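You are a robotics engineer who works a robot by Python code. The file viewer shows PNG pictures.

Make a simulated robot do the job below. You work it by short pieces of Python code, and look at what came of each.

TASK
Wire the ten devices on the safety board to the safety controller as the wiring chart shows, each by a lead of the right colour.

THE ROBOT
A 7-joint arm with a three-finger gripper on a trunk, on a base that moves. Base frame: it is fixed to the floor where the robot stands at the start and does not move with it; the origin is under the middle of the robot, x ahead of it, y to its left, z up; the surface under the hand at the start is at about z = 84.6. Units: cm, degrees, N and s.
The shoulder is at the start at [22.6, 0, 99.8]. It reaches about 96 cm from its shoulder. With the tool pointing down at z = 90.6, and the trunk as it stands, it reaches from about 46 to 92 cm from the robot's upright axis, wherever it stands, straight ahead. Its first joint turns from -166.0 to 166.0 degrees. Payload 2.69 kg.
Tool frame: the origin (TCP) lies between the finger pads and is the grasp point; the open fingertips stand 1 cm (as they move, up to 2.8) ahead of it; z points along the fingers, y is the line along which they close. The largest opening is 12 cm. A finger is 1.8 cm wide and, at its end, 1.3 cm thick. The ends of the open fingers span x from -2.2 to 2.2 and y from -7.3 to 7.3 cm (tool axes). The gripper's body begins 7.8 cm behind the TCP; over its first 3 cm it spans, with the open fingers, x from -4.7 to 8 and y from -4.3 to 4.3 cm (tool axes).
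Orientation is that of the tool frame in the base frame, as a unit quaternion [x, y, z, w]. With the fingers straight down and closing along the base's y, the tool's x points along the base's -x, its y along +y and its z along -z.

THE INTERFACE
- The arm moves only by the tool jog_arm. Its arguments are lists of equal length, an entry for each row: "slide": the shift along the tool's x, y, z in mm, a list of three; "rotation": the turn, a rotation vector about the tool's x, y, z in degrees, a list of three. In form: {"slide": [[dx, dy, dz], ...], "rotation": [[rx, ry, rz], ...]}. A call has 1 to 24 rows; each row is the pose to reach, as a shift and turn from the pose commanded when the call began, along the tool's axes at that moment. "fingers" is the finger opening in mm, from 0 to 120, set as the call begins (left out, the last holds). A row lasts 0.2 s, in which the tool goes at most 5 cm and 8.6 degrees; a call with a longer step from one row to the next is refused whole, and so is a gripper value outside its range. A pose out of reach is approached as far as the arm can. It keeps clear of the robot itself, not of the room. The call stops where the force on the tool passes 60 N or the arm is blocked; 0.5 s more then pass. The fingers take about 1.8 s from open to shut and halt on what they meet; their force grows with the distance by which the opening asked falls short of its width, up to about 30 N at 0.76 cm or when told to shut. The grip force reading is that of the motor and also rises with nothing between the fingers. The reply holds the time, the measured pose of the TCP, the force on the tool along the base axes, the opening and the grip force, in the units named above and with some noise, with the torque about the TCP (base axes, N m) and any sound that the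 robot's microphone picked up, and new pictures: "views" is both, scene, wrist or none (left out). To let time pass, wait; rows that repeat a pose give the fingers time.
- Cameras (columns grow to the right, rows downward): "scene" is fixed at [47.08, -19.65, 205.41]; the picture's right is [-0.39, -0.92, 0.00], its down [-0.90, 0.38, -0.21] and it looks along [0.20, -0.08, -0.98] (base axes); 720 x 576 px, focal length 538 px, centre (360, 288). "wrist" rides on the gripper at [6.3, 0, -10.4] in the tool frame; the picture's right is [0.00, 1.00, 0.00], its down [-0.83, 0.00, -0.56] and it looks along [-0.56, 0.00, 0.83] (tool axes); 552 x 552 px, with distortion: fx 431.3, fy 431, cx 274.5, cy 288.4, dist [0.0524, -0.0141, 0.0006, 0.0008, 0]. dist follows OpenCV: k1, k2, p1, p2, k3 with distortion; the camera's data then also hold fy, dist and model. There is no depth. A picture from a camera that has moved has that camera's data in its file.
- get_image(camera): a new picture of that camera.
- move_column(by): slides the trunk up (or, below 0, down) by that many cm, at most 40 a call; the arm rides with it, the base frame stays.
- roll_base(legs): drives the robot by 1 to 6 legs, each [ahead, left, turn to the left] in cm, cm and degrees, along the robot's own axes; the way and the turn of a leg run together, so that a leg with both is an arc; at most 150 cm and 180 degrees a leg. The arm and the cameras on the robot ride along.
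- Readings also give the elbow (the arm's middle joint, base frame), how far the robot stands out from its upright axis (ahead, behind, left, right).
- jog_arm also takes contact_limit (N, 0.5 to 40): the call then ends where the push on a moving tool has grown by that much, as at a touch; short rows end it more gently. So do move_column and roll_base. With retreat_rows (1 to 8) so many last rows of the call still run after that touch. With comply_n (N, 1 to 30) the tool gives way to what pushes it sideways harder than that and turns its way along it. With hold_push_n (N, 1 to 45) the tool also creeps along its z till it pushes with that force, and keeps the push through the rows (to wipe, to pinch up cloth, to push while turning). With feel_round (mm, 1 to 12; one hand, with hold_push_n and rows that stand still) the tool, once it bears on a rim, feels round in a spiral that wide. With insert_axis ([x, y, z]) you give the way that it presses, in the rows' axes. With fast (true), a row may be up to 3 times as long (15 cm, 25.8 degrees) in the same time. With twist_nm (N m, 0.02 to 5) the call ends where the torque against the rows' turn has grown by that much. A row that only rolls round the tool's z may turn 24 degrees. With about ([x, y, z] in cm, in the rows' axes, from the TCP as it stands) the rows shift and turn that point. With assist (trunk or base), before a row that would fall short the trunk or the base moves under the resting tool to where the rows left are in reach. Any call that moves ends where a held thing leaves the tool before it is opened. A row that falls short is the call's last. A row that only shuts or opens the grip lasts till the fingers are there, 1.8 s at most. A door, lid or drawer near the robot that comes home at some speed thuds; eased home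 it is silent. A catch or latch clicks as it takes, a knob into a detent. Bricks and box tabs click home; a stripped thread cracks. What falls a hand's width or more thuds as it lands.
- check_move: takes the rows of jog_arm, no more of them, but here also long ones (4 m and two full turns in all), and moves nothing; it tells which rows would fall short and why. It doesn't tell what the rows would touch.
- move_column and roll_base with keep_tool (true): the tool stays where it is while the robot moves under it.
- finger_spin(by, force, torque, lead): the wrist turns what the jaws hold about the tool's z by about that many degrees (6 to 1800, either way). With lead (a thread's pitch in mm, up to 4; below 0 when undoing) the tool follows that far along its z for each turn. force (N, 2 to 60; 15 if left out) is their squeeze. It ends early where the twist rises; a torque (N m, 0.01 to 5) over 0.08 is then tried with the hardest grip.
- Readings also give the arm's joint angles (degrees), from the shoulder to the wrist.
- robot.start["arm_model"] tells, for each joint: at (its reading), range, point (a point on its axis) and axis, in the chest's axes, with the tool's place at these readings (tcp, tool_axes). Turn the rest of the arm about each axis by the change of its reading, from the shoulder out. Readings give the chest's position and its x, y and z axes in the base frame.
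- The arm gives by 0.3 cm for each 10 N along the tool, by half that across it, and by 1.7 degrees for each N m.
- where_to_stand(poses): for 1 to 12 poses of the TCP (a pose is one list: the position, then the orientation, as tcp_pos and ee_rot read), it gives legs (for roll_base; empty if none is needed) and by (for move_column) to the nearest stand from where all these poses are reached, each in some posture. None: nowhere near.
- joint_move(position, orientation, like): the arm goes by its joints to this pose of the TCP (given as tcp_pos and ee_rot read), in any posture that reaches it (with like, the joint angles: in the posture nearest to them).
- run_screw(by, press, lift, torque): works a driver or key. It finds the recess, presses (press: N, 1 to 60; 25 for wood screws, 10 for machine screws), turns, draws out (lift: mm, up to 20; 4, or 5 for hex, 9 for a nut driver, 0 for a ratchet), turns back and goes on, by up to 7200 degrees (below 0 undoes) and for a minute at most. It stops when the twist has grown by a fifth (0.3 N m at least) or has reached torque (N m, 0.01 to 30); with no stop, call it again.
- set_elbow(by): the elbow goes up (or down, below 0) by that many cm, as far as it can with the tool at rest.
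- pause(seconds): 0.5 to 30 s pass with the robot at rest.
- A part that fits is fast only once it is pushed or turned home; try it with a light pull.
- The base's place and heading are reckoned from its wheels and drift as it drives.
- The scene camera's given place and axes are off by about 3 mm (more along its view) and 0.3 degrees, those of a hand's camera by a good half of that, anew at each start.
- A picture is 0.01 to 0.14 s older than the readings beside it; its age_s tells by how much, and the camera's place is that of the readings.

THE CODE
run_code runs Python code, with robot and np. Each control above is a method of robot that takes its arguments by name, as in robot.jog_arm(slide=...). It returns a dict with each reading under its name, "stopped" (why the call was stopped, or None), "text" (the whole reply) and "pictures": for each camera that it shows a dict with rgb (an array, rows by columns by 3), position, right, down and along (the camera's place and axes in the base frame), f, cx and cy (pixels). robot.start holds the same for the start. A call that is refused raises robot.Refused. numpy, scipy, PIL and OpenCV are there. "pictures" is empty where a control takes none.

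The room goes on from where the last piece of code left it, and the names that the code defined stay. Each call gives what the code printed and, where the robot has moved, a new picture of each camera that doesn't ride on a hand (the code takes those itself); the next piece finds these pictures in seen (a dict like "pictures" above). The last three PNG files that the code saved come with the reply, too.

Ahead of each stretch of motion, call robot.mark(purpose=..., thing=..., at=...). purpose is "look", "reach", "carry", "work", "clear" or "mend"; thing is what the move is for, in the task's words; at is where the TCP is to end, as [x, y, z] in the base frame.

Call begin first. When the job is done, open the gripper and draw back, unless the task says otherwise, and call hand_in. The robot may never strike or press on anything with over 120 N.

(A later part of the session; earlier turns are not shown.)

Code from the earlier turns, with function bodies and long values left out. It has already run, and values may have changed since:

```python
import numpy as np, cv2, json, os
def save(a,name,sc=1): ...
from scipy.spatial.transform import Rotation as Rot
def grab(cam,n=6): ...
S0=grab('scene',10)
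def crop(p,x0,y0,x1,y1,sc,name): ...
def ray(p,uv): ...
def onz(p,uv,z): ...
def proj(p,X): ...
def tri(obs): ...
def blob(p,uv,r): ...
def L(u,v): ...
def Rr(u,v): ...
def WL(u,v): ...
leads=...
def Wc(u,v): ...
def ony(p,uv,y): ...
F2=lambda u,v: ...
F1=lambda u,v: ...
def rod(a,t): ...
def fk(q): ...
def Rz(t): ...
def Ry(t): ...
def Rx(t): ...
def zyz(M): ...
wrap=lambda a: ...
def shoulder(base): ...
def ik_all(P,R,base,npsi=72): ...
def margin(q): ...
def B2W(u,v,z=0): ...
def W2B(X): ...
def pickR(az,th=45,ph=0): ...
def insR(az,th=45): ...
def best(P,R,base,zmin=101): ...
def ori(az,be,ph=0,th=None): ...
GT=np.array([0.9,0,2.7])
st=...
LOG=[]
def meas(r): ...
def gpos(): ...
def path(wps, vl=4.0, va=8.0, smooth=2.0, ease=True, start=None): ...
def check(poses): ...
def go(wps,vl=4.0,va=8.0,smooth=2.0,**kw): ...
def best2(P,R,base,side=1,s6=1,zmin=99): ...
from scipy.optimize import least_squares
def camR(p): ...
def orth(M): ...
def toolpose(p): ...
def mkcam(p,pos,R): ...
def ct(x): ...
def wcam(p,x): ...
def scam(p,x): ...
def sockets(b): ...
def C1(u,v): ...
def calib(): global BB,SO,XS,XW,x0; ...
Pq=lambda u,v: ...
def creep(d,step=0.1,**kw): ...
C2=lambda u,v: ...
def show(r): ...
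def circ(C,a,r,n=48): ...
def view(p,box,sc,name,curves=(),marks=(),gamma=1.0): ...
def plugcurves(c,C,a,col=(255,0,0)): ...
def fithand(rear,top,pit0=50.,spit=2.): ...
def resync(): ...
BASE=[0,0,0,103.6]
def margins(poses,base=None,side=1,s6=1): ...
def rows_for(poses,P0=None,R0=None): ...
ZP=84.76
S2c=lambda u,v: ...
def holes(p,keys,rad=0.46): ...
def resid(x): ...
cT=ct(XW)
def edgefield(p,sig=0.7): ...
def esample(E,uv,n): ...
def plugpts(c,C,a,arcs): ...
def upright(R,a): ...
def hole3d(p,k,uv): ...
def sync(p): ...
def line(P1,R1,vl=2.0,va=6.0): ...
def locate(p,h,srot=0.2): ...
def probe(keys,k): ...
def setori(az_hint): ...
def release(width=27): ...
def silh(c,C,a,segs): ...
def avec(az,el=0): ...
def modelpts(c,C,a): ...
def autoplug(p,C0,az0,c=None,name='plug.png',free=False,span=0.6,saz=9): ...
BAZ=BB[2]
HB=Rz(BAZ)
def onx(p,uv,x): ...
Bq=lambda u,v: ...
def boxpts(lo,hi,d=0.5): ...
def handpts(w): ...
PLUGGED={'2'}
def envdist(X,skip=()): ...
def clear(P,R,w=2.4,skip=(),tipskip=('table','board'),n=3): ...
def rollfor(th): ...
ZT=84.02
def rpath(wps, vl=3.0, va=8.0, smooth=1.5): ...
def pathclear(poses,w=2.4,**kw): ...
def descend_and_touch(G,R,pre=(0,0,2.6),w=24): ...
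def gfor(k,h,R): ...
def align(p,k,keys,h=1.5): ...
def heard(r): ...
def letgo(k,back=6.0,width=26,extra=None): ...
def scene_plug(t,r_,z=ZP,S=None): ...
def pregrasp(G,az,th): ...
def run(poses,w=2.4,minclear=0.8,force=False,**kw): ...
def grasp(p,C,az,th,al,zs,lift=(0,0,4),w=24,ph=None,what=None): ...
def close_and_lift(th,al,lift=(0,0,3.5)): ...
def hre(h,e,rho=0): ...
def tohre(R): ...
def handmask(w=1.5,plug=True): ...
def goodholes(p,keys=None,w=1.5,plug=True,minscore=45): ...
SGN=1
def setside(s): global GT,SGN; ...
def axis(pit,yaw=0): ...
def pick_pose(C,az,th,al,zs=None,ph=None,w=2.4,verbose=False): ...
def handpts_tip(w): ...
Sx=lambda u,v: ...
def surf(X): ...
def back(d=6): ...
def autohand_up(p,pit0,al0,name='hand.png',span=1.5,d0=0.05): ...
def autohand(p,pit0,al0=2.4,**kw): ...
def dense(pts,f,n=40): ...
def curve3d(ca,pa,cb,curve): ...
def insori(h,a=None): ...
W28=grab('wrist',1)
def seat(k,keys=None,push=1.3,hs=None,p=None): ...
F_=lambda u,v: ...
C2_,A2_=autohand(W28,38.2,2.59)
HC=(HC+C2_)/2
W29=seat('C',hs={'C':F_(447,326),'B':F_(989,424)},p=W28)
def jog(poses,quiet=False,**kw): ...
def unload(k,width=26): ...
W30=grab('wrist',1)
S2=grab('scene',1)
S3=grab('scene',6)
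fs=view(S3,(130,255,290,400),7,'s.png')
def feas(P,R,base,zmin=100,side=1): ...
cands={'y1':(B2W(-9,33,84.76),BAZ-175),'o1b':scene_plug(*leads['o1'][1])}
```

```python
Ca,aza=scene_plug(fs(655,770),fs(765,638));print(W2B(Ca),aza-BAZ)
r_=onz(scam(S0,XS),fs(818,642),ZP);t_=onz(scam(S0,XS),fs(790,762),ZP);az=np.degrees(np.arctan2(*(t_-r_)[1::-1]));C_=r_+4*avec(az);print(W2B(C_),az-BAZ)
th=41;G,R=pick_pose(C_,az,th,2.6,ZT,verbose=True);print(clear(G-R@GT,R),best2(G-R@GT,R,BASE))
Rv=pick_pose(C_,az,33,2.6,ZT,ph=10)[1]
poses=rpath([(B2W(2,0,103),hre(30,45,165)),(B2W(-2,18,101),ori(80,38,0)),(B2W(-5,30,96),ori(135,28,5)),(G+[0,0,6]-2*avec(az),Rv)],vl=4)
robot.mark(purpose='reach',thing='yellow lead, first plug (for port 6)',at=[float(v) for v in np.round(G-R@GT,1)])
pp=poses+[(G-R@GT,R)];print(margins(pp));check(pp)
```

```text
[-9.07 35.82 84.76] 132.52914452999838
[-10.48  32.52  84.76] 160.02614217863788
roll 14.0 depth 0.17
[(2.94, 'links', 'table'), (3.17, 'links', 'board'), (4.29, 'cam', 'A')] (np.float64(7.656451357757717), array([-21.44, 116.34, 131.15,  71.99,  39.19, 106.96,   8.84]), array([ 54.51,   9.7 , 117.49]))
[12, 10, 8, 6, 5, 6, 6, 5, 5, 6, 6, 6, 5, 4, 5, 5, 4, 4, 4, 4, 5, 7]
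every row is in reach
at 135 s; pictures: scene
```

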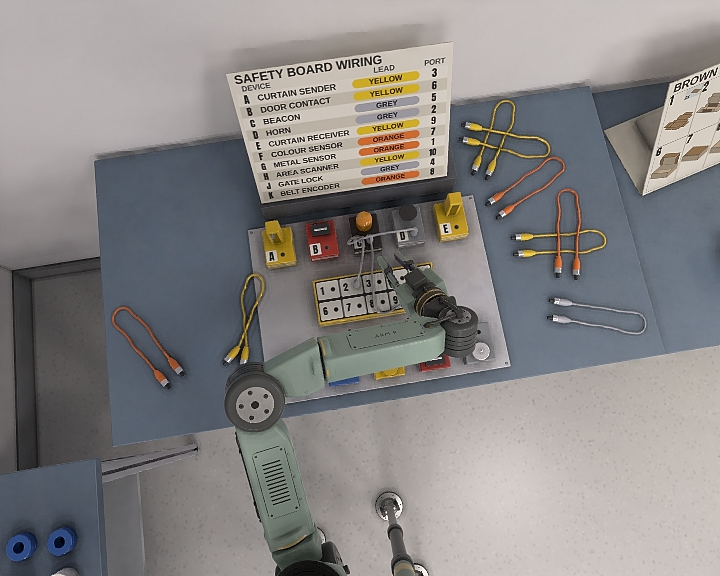

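```python
r=run(poses,fingers=22)
if r:
    W31=grab('wrist',1);crop(W31,0,0,552,552,2,'w.png');Cb,azb=autoplug(W31,C_,az,free=True);Ca2,aza2=autoplug(W31,Ca,aza,name='p2.png')
```

```text
21 rows; clear (5.51, 'tips', 'plug2', 0) margins [12, 10, 8, 6, 5, 6, 6, 5, 5, 6, 6, 6, 5, 4, 5, 5, 4, 4, 4, 4, 5]
every row is in reach
t 139.8 tcp [71.08, -1.17, 93.34] F [1.1, 0.3, 0.5] T [-0.01, 0.02, -0.02] grip 2.16 0.0 q [-29.8, 114.1, 107.3, 72.4, 50.6, 115.2, -1.8] elb [53.1, 13.59, 115.93]
   err [0.32 0.12 0.04] [ 0.26  0.28 -0.25]
free fit [-0.07 -0.01  2.34  1.2  -0.03] score 7.87
plug ring front [66.13  1.21 84.76] [-10.42  32.44  84.76] az 148.8 shift [-0.08 -0.01  2.48] score 7.80
plug ring front [68.29  4.27 84.76] [-9.05 35.93 84.76] az 117.8 shift [ 0.08 -0.06 -1.01] score 8.29
at 140 s; pictures: scene, w.png, plug.png, p2.png
```

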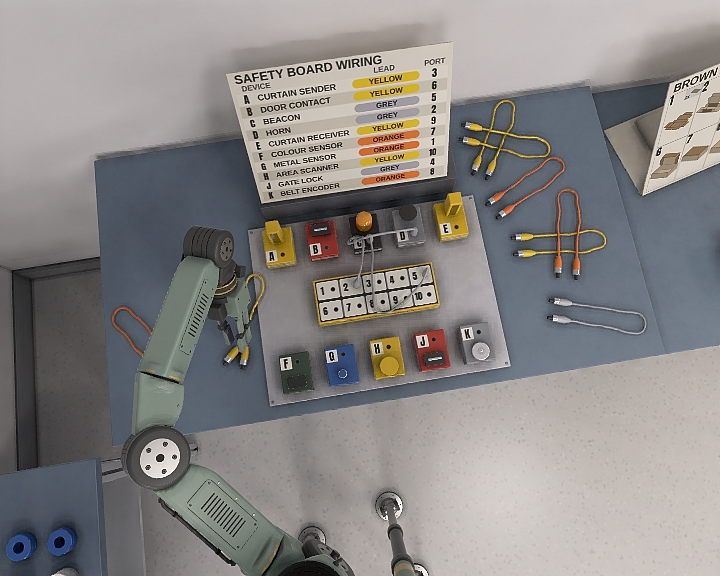

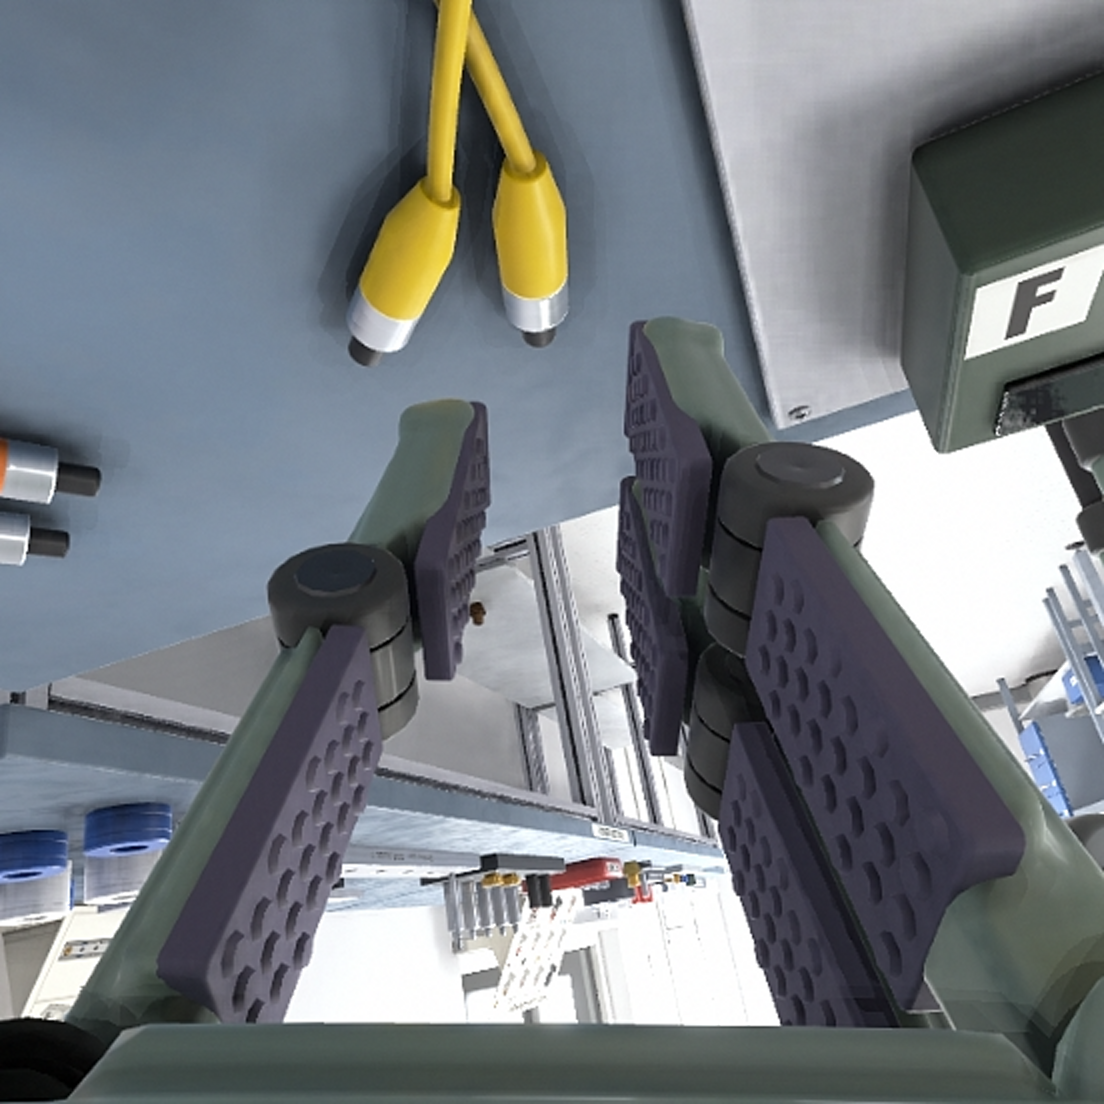

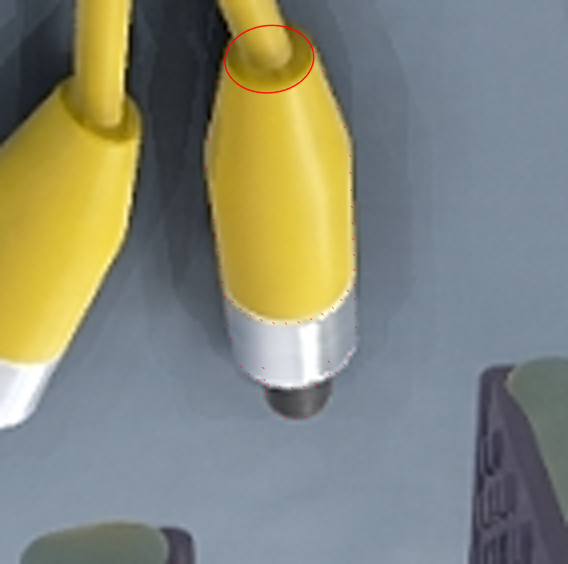

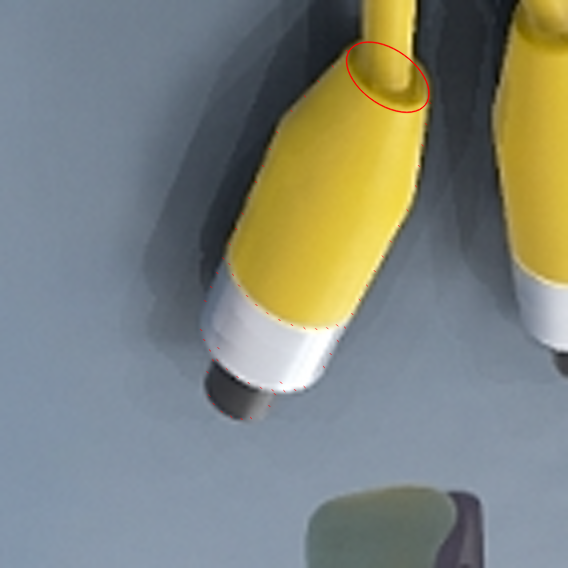

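```python
sync(W31);th=41;G,R=pick_pose(Cb,azb,th,2.6,ZT,w=2.15,verbose=True);a=avec(azb)
poses=rpath([(G+3.3*a+[0,0,2.4],R),(G+2.9*a+[0,0,0.35],R),(G+[0,0,0.3],R)],vl=1.5,smooth=0.7)
r=run(poses,w=2.15,minclear=0.5)
if r and not r['stopped']:
    r=creep([0,0,-0.7],contact_limit=2.0)
    q=grab('wrist',1);Pc,Rc=toolpose(q);print('grip point - plan',Pc+Rc@GT-G,gpos()-G)
    view(q,(140,80,400,320),4,'touch.png',plugcurves(wcam(q,XW),Cb,a))
```

```text
roll 15.0 depth 0.19
10 rows; clear (3.19, 'links', 'table', 8) margins [5, 5, 5, 5, 5, 5, 7, 7, 7, 7]
every row is in reach
t 142.2 tcp [69.16, -0.3, 87.3] F [0.3, 0.0, 0.2] T [0.03, 0.04, -0.05] grip 2.16 0.1 q [-28.6, 108.5, 113.1, 71.8, 48.3, 115.7, -0.6] elb [54.43, 13.78, 112.11]
   err [-0.46 -0.13 -0.11] [-0.14  0.13 -0.22]
t 143.7 tcp [69.33, -0.29, 87.07] F [-0.7, -0.2, 0.1] T [0.0, -0.02, 0.0] grip 2.16 0.1 q [-28.5, 108.3, 113.2, 71.5, 48.6, 115.6, -0.4] elb [54.86, 13.81, 111.92]
   extra {'stopped in row 5': "the force on the tool changed by as much as was asked; the commanded pose now lies on the row's line, as far along as the tool got"} 
   err [-0.29 -0.12  0.36] [-0.14  0.13 -0.22]
grip point - plan [-0.09 -0.13  0.09] [0.   0.   0.08]
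at 144 s; pictures: scene, touch.png
```

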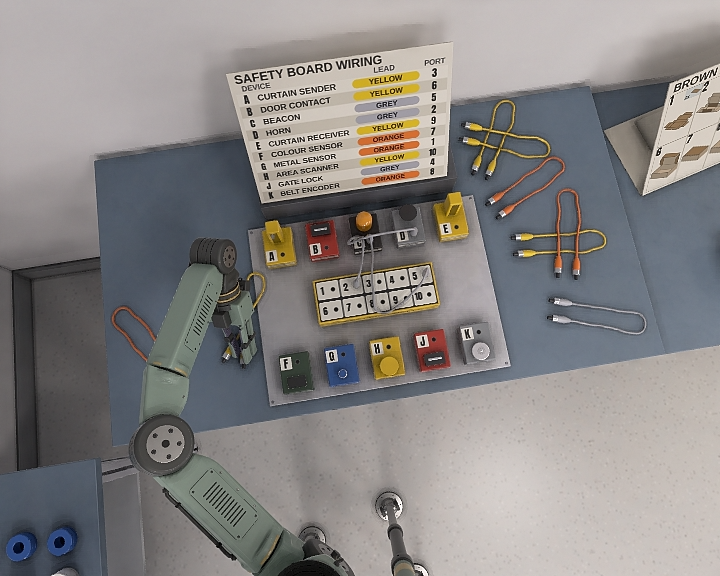

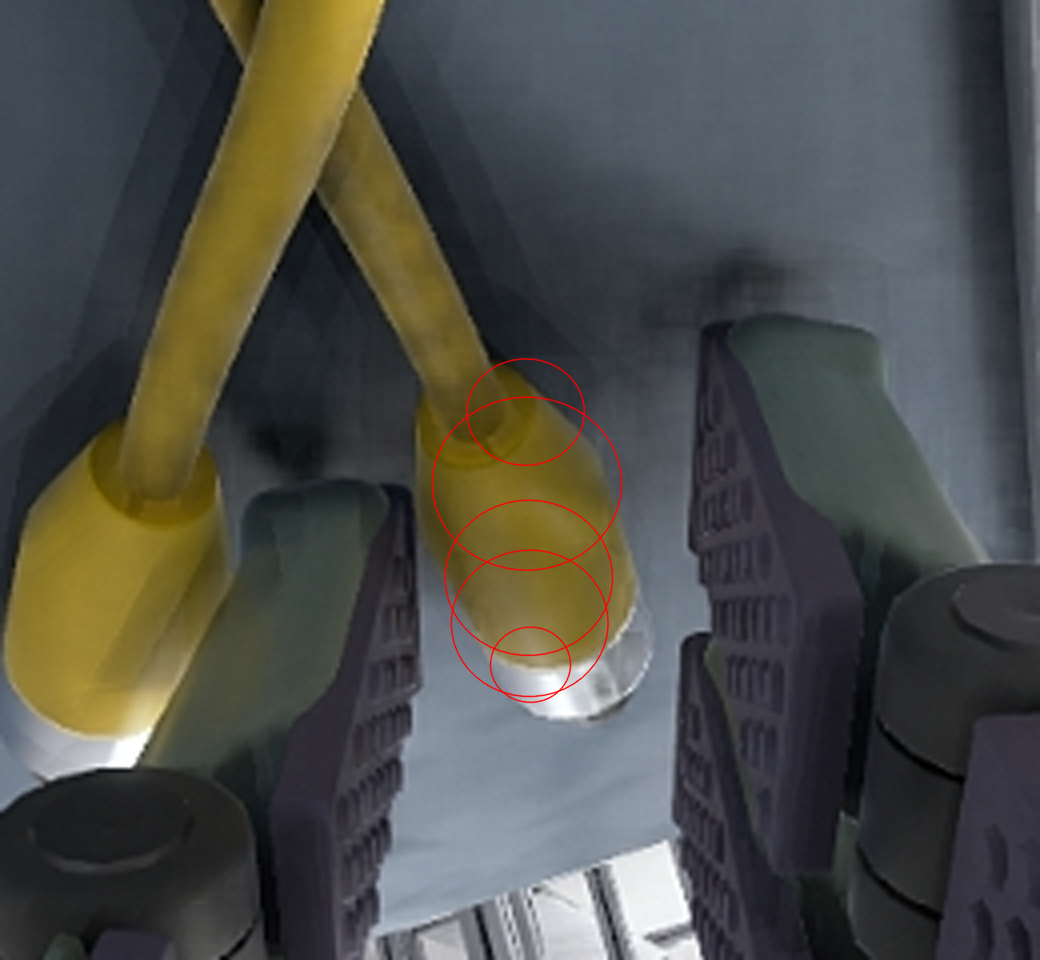

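```python
C3,az3=autoplug(q,Cb+0.3*avec(azb+90),azb+9,span=0.45,saz=6,free=True)
print('along',(C3-(Pc+Rc@GT))@avec(az3))
```

```text
free fit [ 0.41 -0.02  3.35  4.77  0.02] score 4.99
plug ring front [65.53  1.05 84.76] [-10.96  32.14  84.76] az 161.6 shift [ 0.45 -0.02  3.81] score 4.62
along 2.9947295549918924
at 144 s; pictures: plug.png
```

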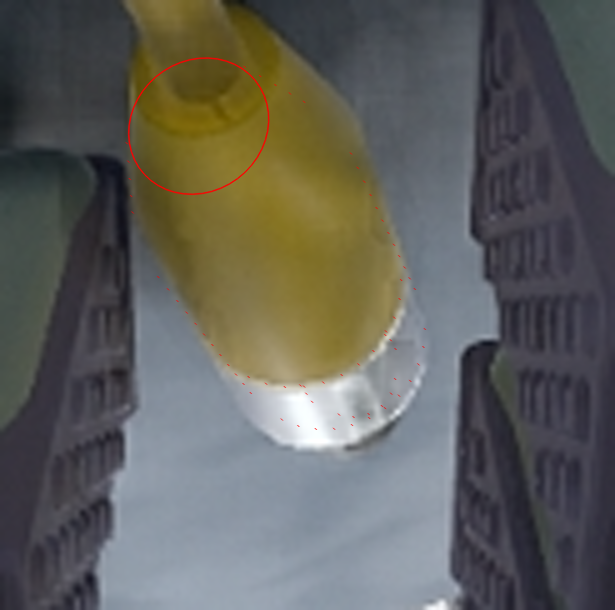

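```python
Tq=lambda u,v:np.array([140+(u+.5)/4-.5,80+(v+.5)/4-.5])
c=wcam(q,XW)
def fitclick(c,rear,ringrear,ringfront,T0,az0,zs):
    # T: centre at the taper start; clicks: rear face centre, far outline of the two ring edges
    def un(x): a=avec(x[2],x[3]);return np.array([x[0],x[1],zs+0.745+max(0,-np.sin(np.radians(x[3])))*2.8])+2.8*a,a
    def f(x):
        C,a=un(x);r=list(proj(c,C-4*a)[0]-rear)
        for s,pts in ((-1.1,ringrear),(0,ringfront)):
            uv,_=plugpts(c,C,a,[(s,.745,-100,100,200)])
            r+=[np.linalg.norm(uv-p_,axis=1).min() for p_ in pts]
        return np.array(r)
    s=least_squares(f,[T0[0],T0[1],az0,3.],diff_step=1e-4,x_scale=[.1,.1,2,2]);C,a=un(s.x);print('az %.1f el %.1f'%tuple(s.x[2:]),'res',s.fun);return C,a
C3,a3=fitclick(c,Tq(474,416),[Tq(555,667),Tq(500,655),Tq(620,635)],[Tq(575,720),Tq(520,706),Tq(643,685)],Cb-2.8*avec(azb),azb+10,ZT)
print('along',(C3-(Pc+Rc@GT))@a3)
view(q,(200,140,340,290),6,'touch.png',plugcurves(c,C3,a3))
```

```text
az 159.2 el 6.4 res [ 0.13 -0.35  1.06  0.6   0.13  0.13  0.93  0.66]
along 2.6763390742287347
at 144 s; pictures: touch.png
```

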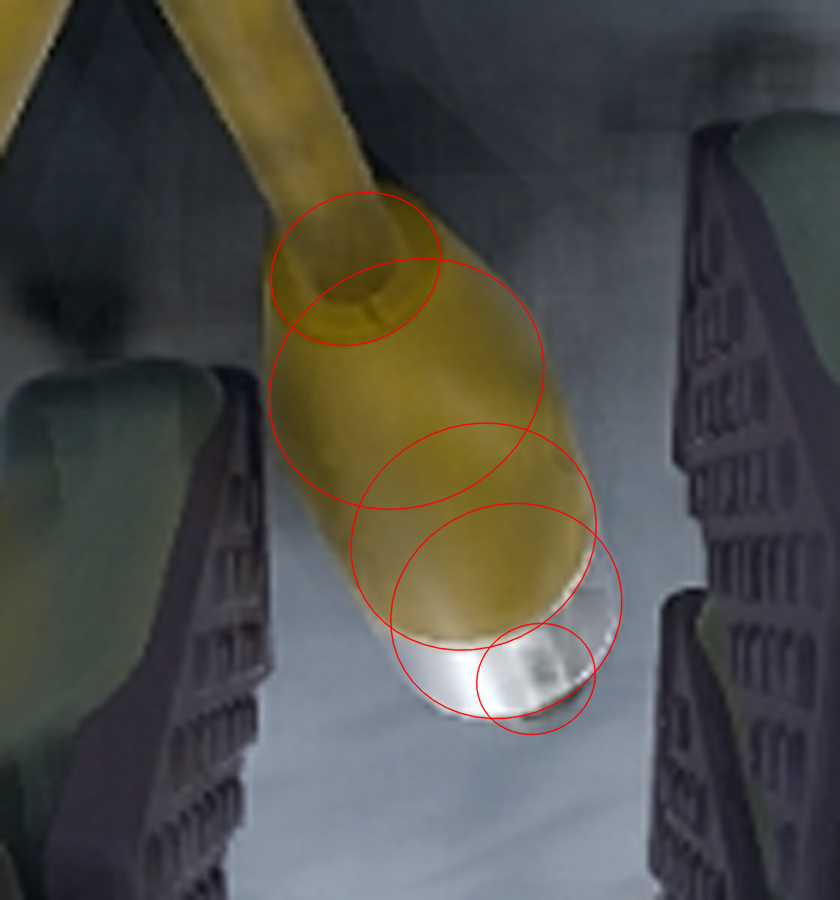

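```python
robot.mark(purpose='carry',thing='yellow lead, first plug to port 6',at=[float(v) for v in np.round(SO['6']+[0,0,4],1)])
W32,HC,HA=close_and_lift(37,2.62,lift=HB@np.array([0,-1,3.5]))
HC,HA=autohand(W32,37,2.62,span=5,name='h2.png');crop(W32,0,0,552,552,1.5,'w.png')
```

```text
t 144.4 tcp [69.33, -0.31, 87.1] F [-1.6, -0.9, 0.6] T [-0.04, 0.04, 0.01] grip 1.57 30.4 q [-28.5, 108.3, 113.1, 71.4, 48.5, 115.7, -0.3] elb [54.86, 13.81, 111.92]
   extra {'mean force': [-0.36, -0.38, 0.49]} 
   err [-0.29 -0.14 -0.09] [-0.14  0.13 -0.22]
in hand: pitch 36.4 yaw 3.8 along 2.55 depth 0.11 y 0.10 score 3.97 [-1.22  0.27  4.13]
t 145.6 tcp [69.06, -1.23, 90.67] F [0.0, -0.4, 0.0] T [-0.01, -0.01, 0.02] grip 1.57 30.1 q [-26.4, 114.7, 117.4, 71.5, 42.0, 115.4, 1.4] elb [53.82, 12.3, 115.51]
   err [-0.32 -0.09 -0.02] [-0.12 -0.01 -0.08]
in hand: pitch 40.3 yaw 1.8 along 2.62 depth 0.24 y -0.01 score 4.03 [-1.25  0.07  4.21]
at 146 s; pictures: scene, hand.png, h2.png, w.png
```

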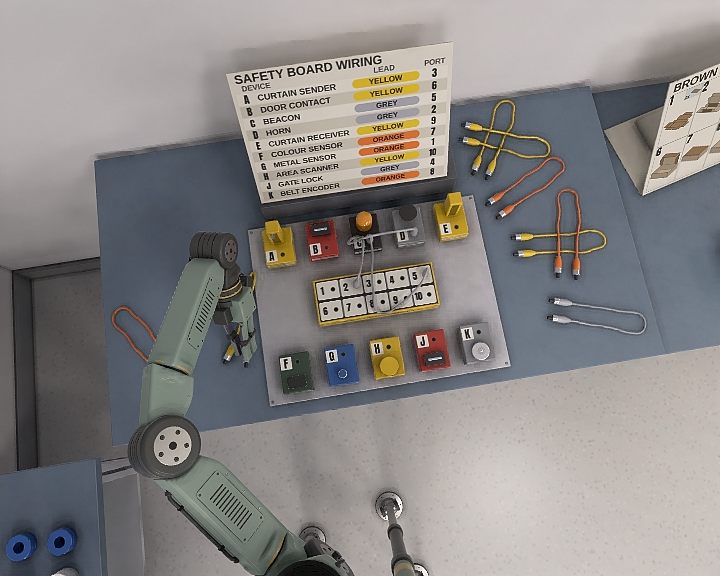

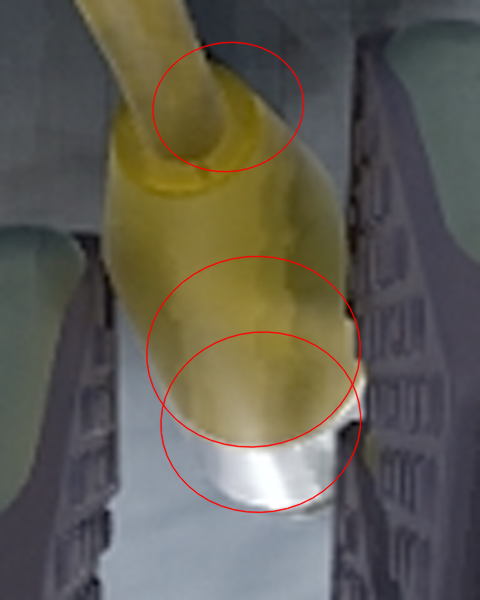

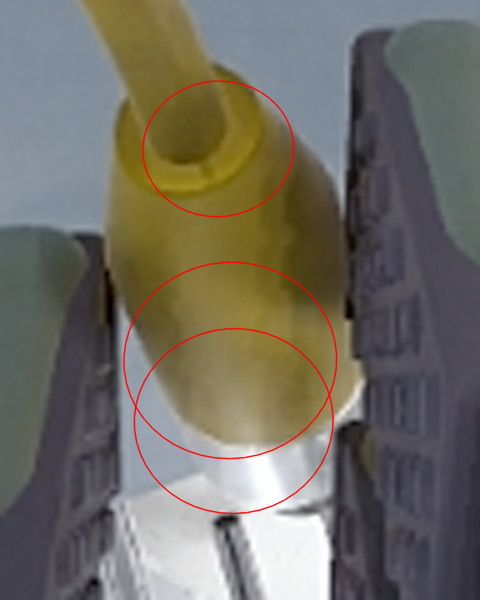

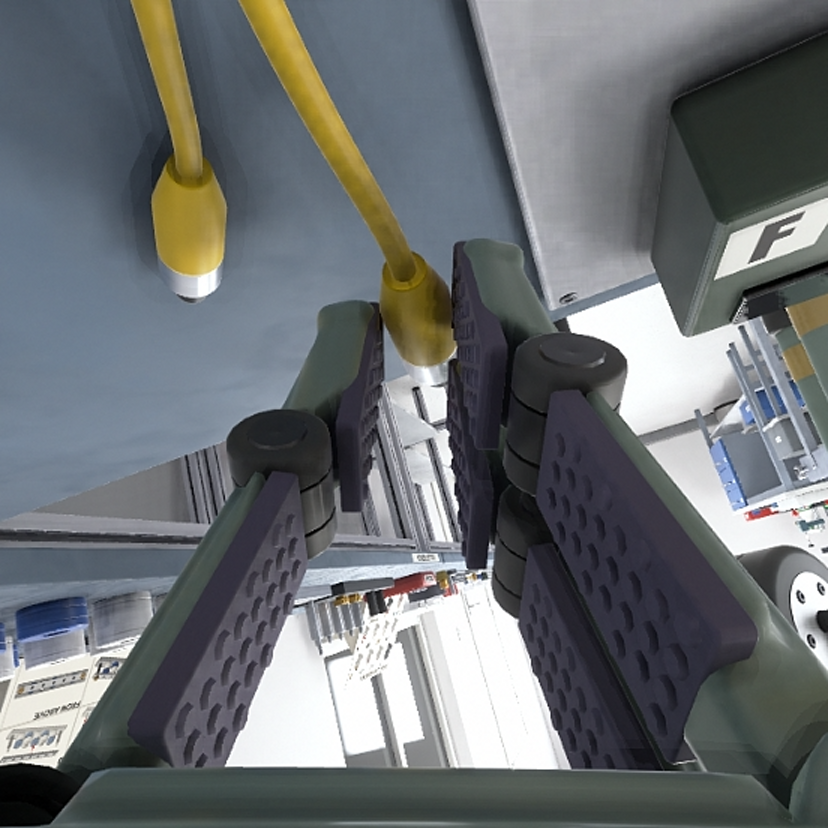

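```python
def fithand2(p,rear,ringrear,ringfront,al0,name='hand.png'):
    def un(x):
        a=axis(x[0],x[1]);n=np.array([a[2],0,-a[0]]);n/=np.linalg.norm(n);return GT+a*x[2]-n*x[3]+[0,x[4],0],a
    def f(x):
        C,a=un(x);r=list((proj(cT,C-4*a)[0]-rear)/0.4)
        for s,pts in ((-1.1,ringrear),(0,ringfront)):
            uv,_=plugpts(cT,C,a,[(s,.745,-110,110,600)]);r+=[np.linalg.norm(uv-p_,axis=1).min()/0.4 for p_ in pts]
        return np.r_[r,(x[2]-al0)/0.12,x[4]/0.05]
    s=least_squares(f,[38,8,al0,.15,0],diff_step=None,x_scale=[2,2,.1,.1,.1]);C,a=un(s.x);print('pitch %.1f yaw %.1f along %.2f depth %.2f y %.2f'%tuple(s.x),s.fun)
    view(p,(232,155,328,275),7,name,curves=[(proj(cT,circ(C+a*s_,a,r)),(255,0,0)) for s_,r in ((0,.745),(-1.1,.745),(-2.8,.745),(-4.0,.43))],gamma=0.8);return C,a
Hq=lambda u,v:np.array([232+(u+.5)/5-.5,155+(v+.5)/5-.5])
HC,HA=fithand2(W32,Hq(187,128),[Hq(255,446),Hq(190,427),Hq(320,433),Hq(355,395)],[Hq(270,511),Hq(228,500)],2.6)
for h in (-45,-20,0):
    Ri=insori(h);P=SO['6']-Ri@HC;print(h,tohre(Ri),clear(P,Ri,1.57),feas(P+[0,0,5],Ri,BASE),feas(P,Ri,BASE))
```

```text
pitch 38.1 yaw 9.8 along 2.65 depth 0.13 y 0.00 [ 0.17 -0.51  2.26  0.44  0.82  0.09  0.39  1.26  0.4   0.08]
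-45 [-37.5  37.4  12.4] [(-0.11, 'tips', 'ctl'), (3.15, 'links', 'ctl'), (3.83, 'links', 'G')] 12 11
-20 [-12.5  37.4  12.4] [(-0.11, 'tips', 'ctl'), (2.81, 'box', 'Gtop'), (3.71, 'links', 'G')] 6 5
0 [ 7.5 37.4 12.4] [(-0.11, 'tips', 'ctl'), (3.0, 'box', 'Gtop'), (3.52, 'links', 'ctl')] 10 8
at 146 s; pictures: hand.png
```

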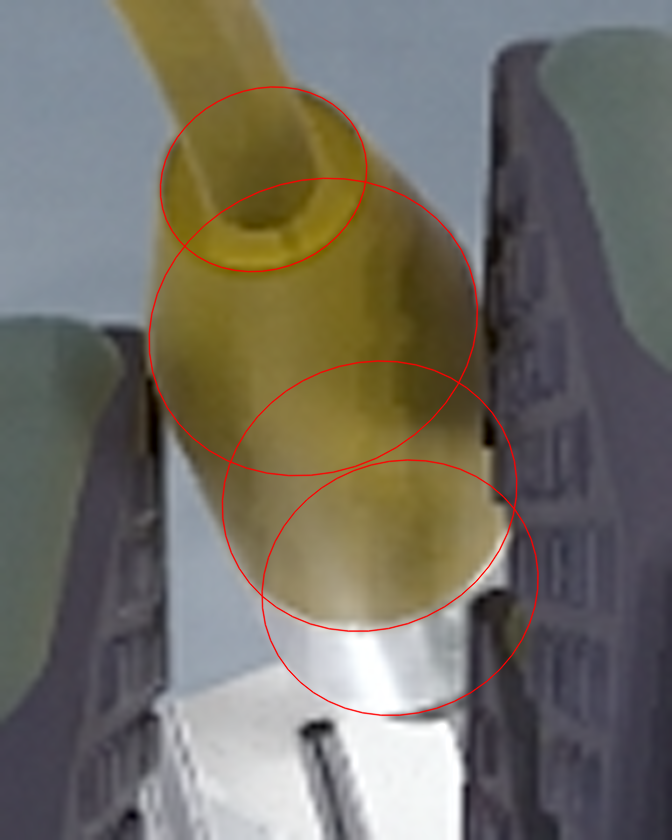

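```python
Ri=insori(-52);print(tohre(Ri),clear(SO['6']-Ri@HC,Ri,1.57))
wps=[(B2W(-7,27,94),ori(140,45,0)),(B2W(-4,17,97.5),ori(125,85,0)),(gfor('6',5.0,Ri),Ri)]
poses=rpath(wps,vl=3.0)
r=run(poses,w=1.5)
if r:
    W33=grab('wrist',1);crop(W33,0,0,552,552,2,'w.png');S2=grab('scene',1);crop(S2,190,210,400,410,5,'s.png')
    view(W33,(232,155,328,285),7,'hand.png',curves=[(proj(cT,circ(HC+HA*s_,HA,r)),(255,0,0)) for s_,r in ((0,.745),(-1.1,.745),(-4.0,.43))],gamma=0.8)
```

```text
[-44.5  37.4  12.4] [(-0.11, 'tips', 'ctl'), (2.96, 'links', 'ctl'), (4.0, 'links', 'G')]
15 rows; clear (4.68, 'tips', 'F', 1) margins [5, 7, 8, 11, 12, 15, 18, 22, 26, 26, 23, 20, 17, 16, 15]
every row is in reach
t 149.0 tcp [67.16, -20.23, 97.34] F [-0.8, 0.3, 0.0] T [-0.02, -0.01, -0.02] grip 1.57 29.8 q [-57.5, 90.8, 72.8, 130.9, 94.5, 51.9, -8.2] elb [44.77, 28.68, 103.34]
   err [-0.33  0.   -0.05] [-0.12 -0.07 -0.07]
at 149 s; pictures: scene, w.png, s.png, hand.png
```

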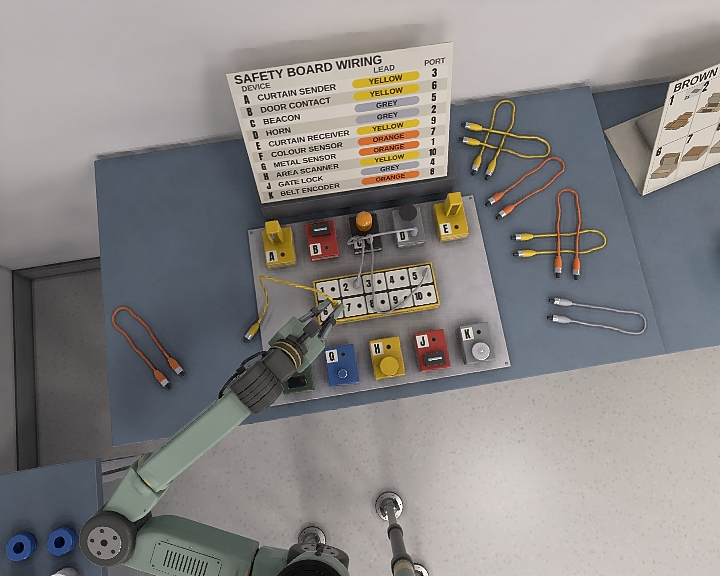

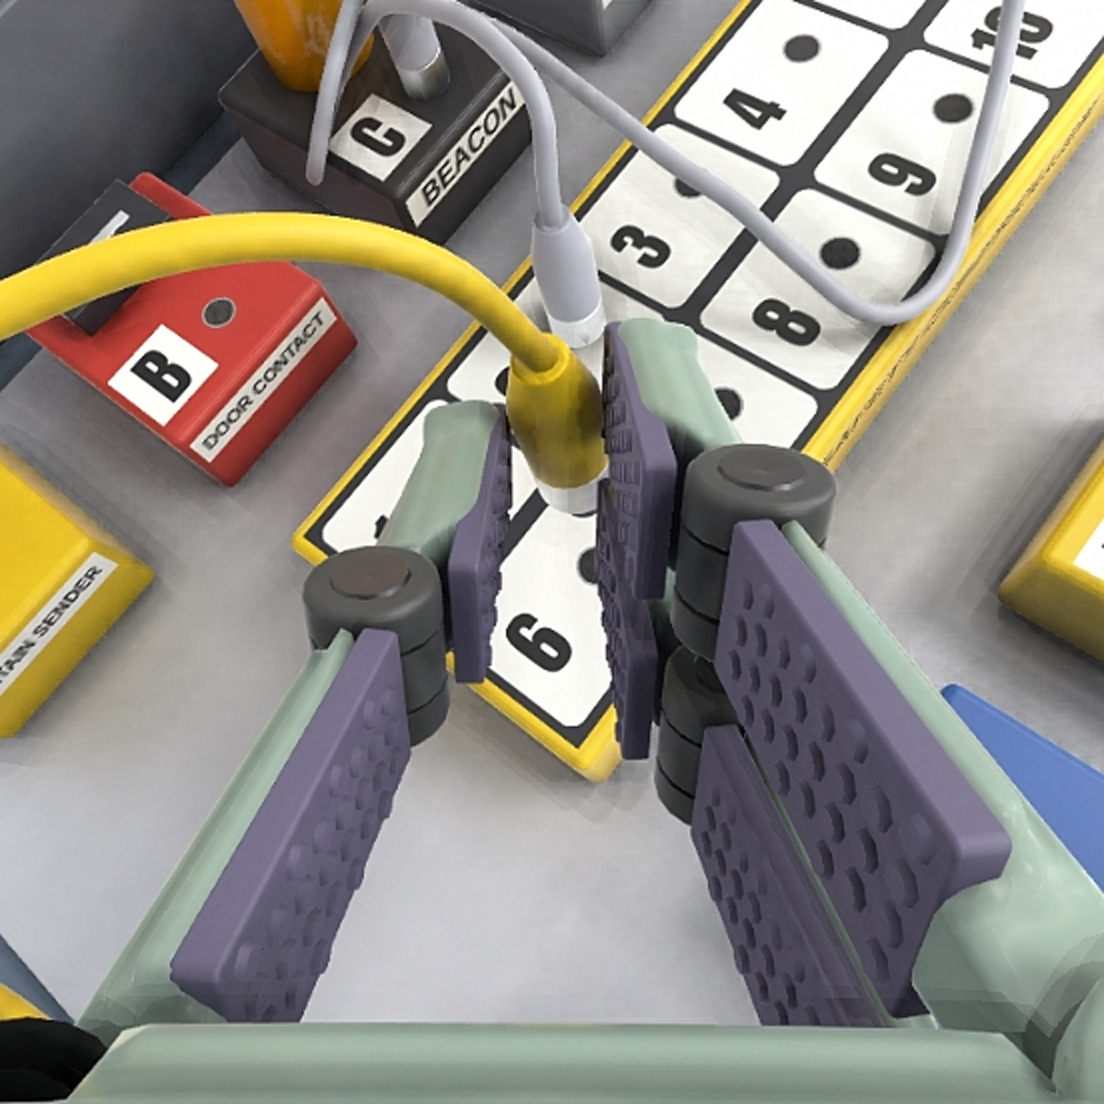

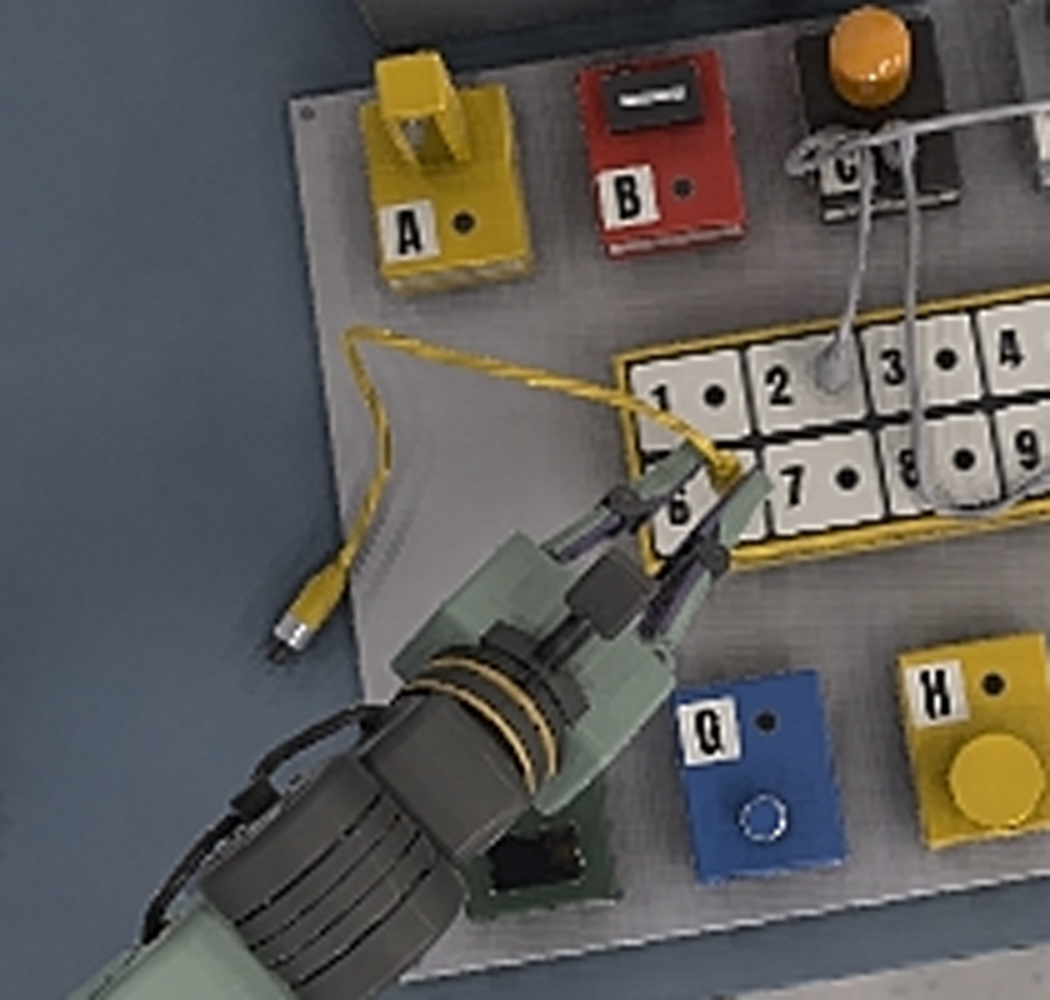

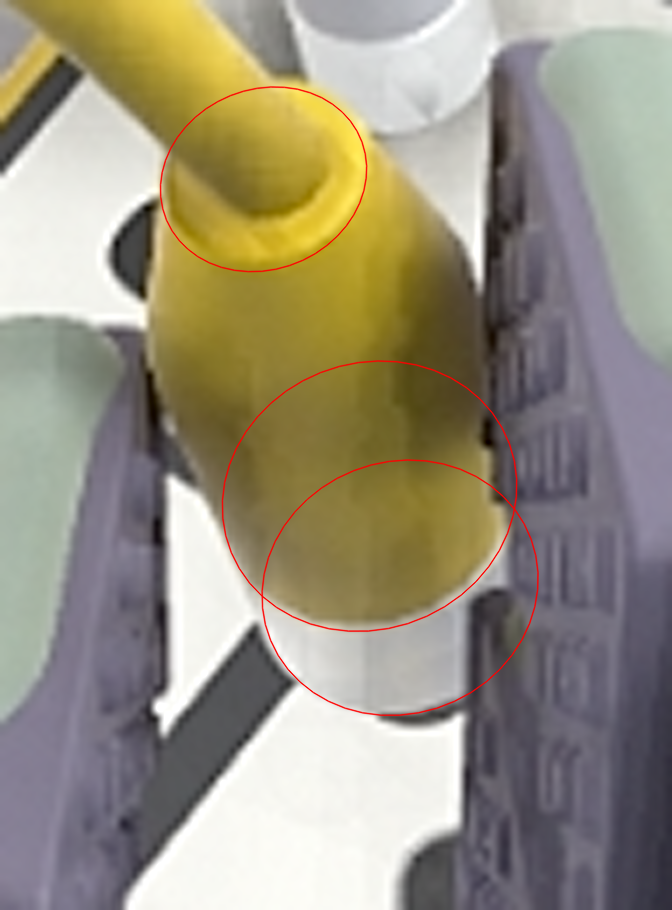

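```python
H7=lambda u,v:np.array([232+(u+.5)/7-.5,155+(v+.5)/7-.5])
HC,HA=fithand2(W33,H7(268,172),[H7(355,626),H7(275,598),H7(450,598),H7(498,540)],[H7(380,713),H7(300,690)],2.63)
r=align(W33,'6',None)
W34=seat('6')
print(heard(st['last']));view(W34,(150,100,420,370),3.5,'w.png')
```

```text
pitch 37.6 yaw 9.0 along 2.70 depth 0.08 y 0.00 [ 0.28 -0.43  0.43  1.97  0.42  0.26  0.12  1.44  0.56  0.03]
holes {'B': ([-0.02, 0.05], 81), '3': ([0.01, 0.15], 57), '4': ([-0.02, 0.12], 96), '8': ([-0.0, 0.09], 100), '9': ([-0.01, 0.13], 104)}
locate shift [-0.05 -0.08  0.03 -0.04 -0.05  0.13] res 0.85
now: ring - hole [-0.2  -0.1   5.14] axis [ 0.01  0.01 -1.  ]
t 150.3 tcp [67.42, -20.12, 93.81] F [0.1, -0.4, -0.6] T [0.0, 0.02, 0.0] grip 1.57 29.9 q [-58.3, 87.8, 77.7, 131.6, 98.7, 49.9, -7.8] elb [44.43, 28.99, 101.07]
   err [-0.06  0.05 -0.11] [ 0.07  0.19 -0.14]
holes {'B': ([0.12, -0.03], 77), '3': ([0.12, 0.02], 80), '7': ([0.09, -0.01], 95), '8': ([0.04, -0.08], 82)}
locate shift [-0.09 -0.04 -0.1  -0.07 -0.17  0.08] res 1.83
ring - hole [0.07 0.06 1.44]
t 152.2 tcp [67.29, -20.19, 92.96] F [1.0, 0.4, 0.6] T [-0.06, -0.05, 0.05] grip 1.51 29.7 q [-58.4, 87.1, 78.8, 132.0, 100.3, 49.5, -8.2] elb [44.43, 28.85, 100.53]
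   err [-0.19 -0.01 -0.06] [ 0.14  0.12 -0.04]
t 154.9 tcp [67.2, -20.09, 92.22] F [1.3, -1.4, 23.5] T [-0.48, -0.04, -0.06] grip 1.51 29.8 q [-59.3, 85.2, 80.6, 132.6, 102.2, 47.7, -7.6] elb [44.13, 29.12, 99.11]
   err [-0.28  0.09  1.1 ] [-1.53 -0.49 -0.34]
None
at 155 s; pictures: scene, hand.png, w.png
```

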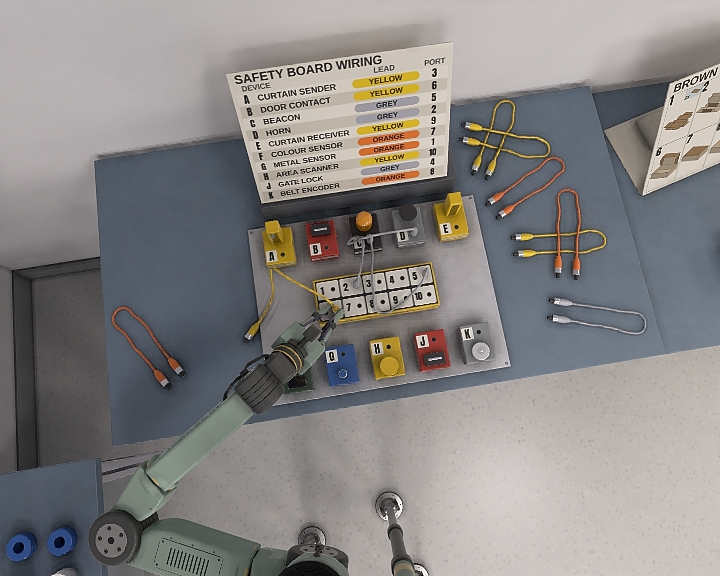

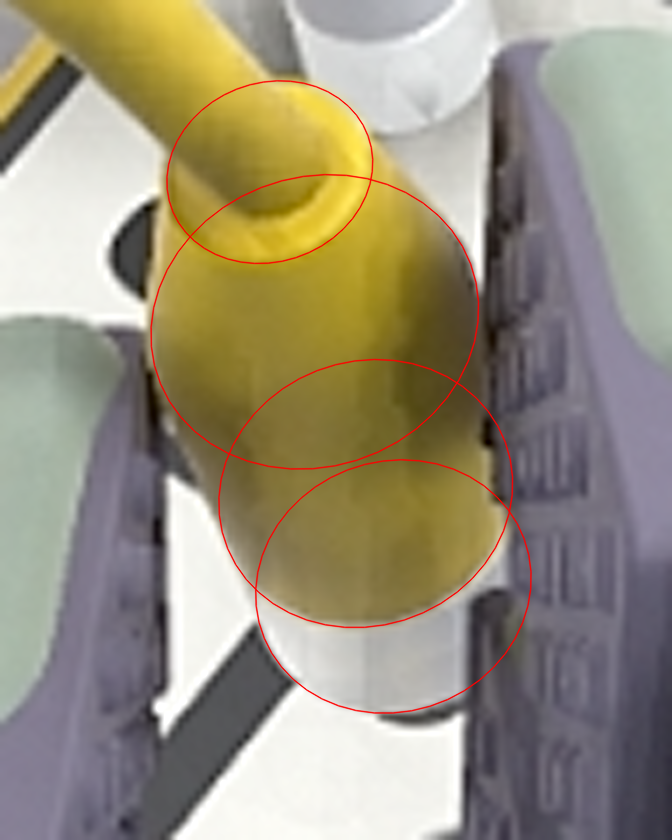

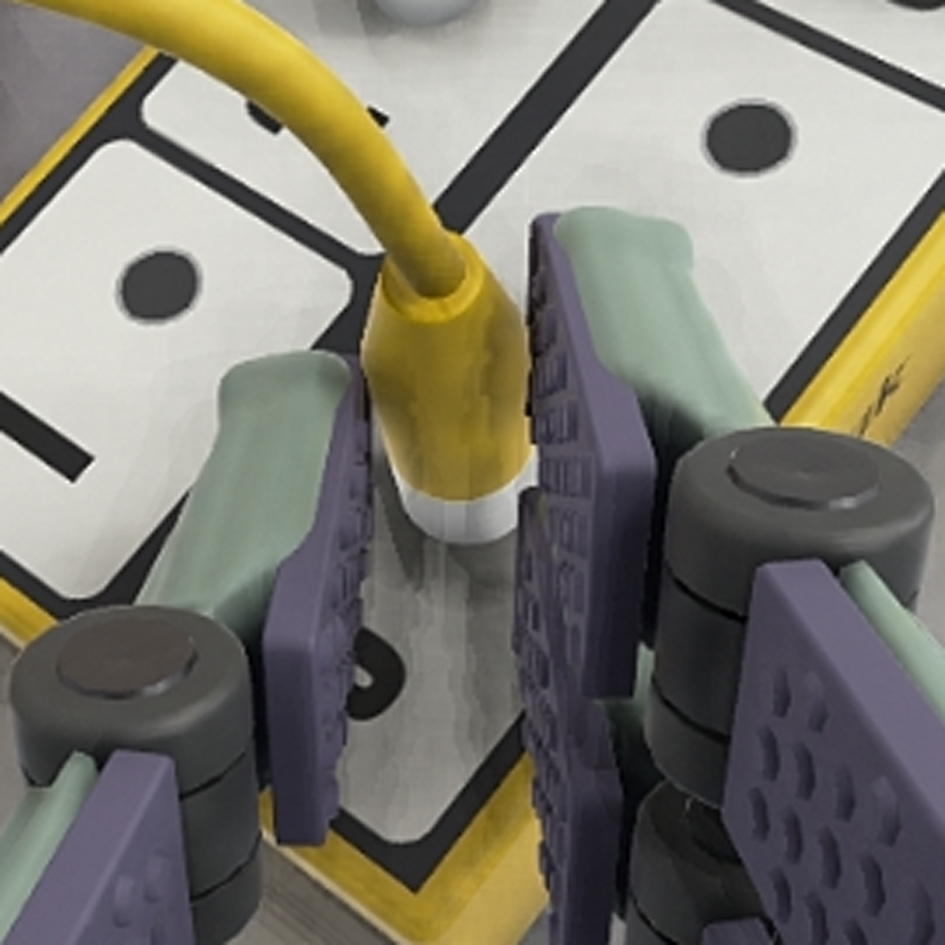

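```python
hs=goodholes(W34);Pl,Rl=locate(W34,hs);d=Pl+Rl@HC-SO['6'];print('ring - hole',d)
def regrip_push(k,h,e=48,ringh=0.25,al=2.45,push=1.25):
    global HC,HA
    robot.mark(purpose='mend',thing='push the plug fully into socket '+k,at=[float(v) for v in np.round(SO[k]+[0,0,4],1)])
    F=np.array(st['last']['wrist_force']);up=max(0.,F[2])*0.048
    if up>0.1: jog([(st['P']+[0,0,up*0.6],st['R']),(st['P']+[0,0,up],st['R'])])
    jog([(st['P'],st['R'])],fingers=24,quiet=True)
    p=grab('wrist',1);hs=goodholes(p,w=2.4);st['P'],st['R']=locate(p,hs) if hs else toolpose(p)
    a=axis(e,0);n=np.array([a[2]*SGN,0,-a[0]*SGN]);HA=a;HC=GT+a*al-n*0.25+[0,0.02,0];R=insori(h)
    G=SO[k]+[0,0,ringh]-R@HC+R@GT
    r=jog(rpath([(G,R)],vl=1.0,va=5))
    p=grab('wrist',1);view(p,(150,100,420,370),3,'rg.png',plugcurves(cT,HC,HA));return p
W35=regrip_push('6',-46,ringh=max(d[2],0.1))
```

```text
holes {'B': ([0.02, 0.09], 57), '1': ([0.06, 0.09], 91), '7': ([0.1, 0.13], 93), '8': ([0.07, 0.12], 57)}
locate shift [-0.12 -0.09  0.06  0.1  -0.06  0.14] res 0.79
ring - hole [-0.12 -0.11 -0.08]
t 155.6 tcp [67.27, -20.32, 92.21] F [-0.6, -1.1, 3.0] T [-0.14, 0.07, -0.03] grip 1.51 30.1 q [-58.7, 86.1, 79.9, 132.2, 100.9, 48.8, -7.7] elb [44.61, 29.22, 99.88]
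   err [-0.21 -0.14 -0.04] [-0.49  0.37 -0.28]
holes {'1': ([0.12, 0.0], 92), '7': ([0.08, -0.01], 94), '8': ([0.03, -0.11], 63)}
locate shift [-0.06 -0.1  -0.13  0.21 -0.07  0.19] res 0.81
t 157.8 tcp [67.23, -20.63, 92.47] F [0.4, 0.6, -0.1] T [-0.01, 0.02, -0.02] grip 2.36 0.0 q [-52.8, 92.6, 77.3, 127.1, 92.3, 58.1, -18.4] elb [47.03, 26.35, 104.04]
   err [-0.35 -0.07 -0.28] [-0.22  0.24 -0.01]
at 158 s; pictures: scene, rg.png
```

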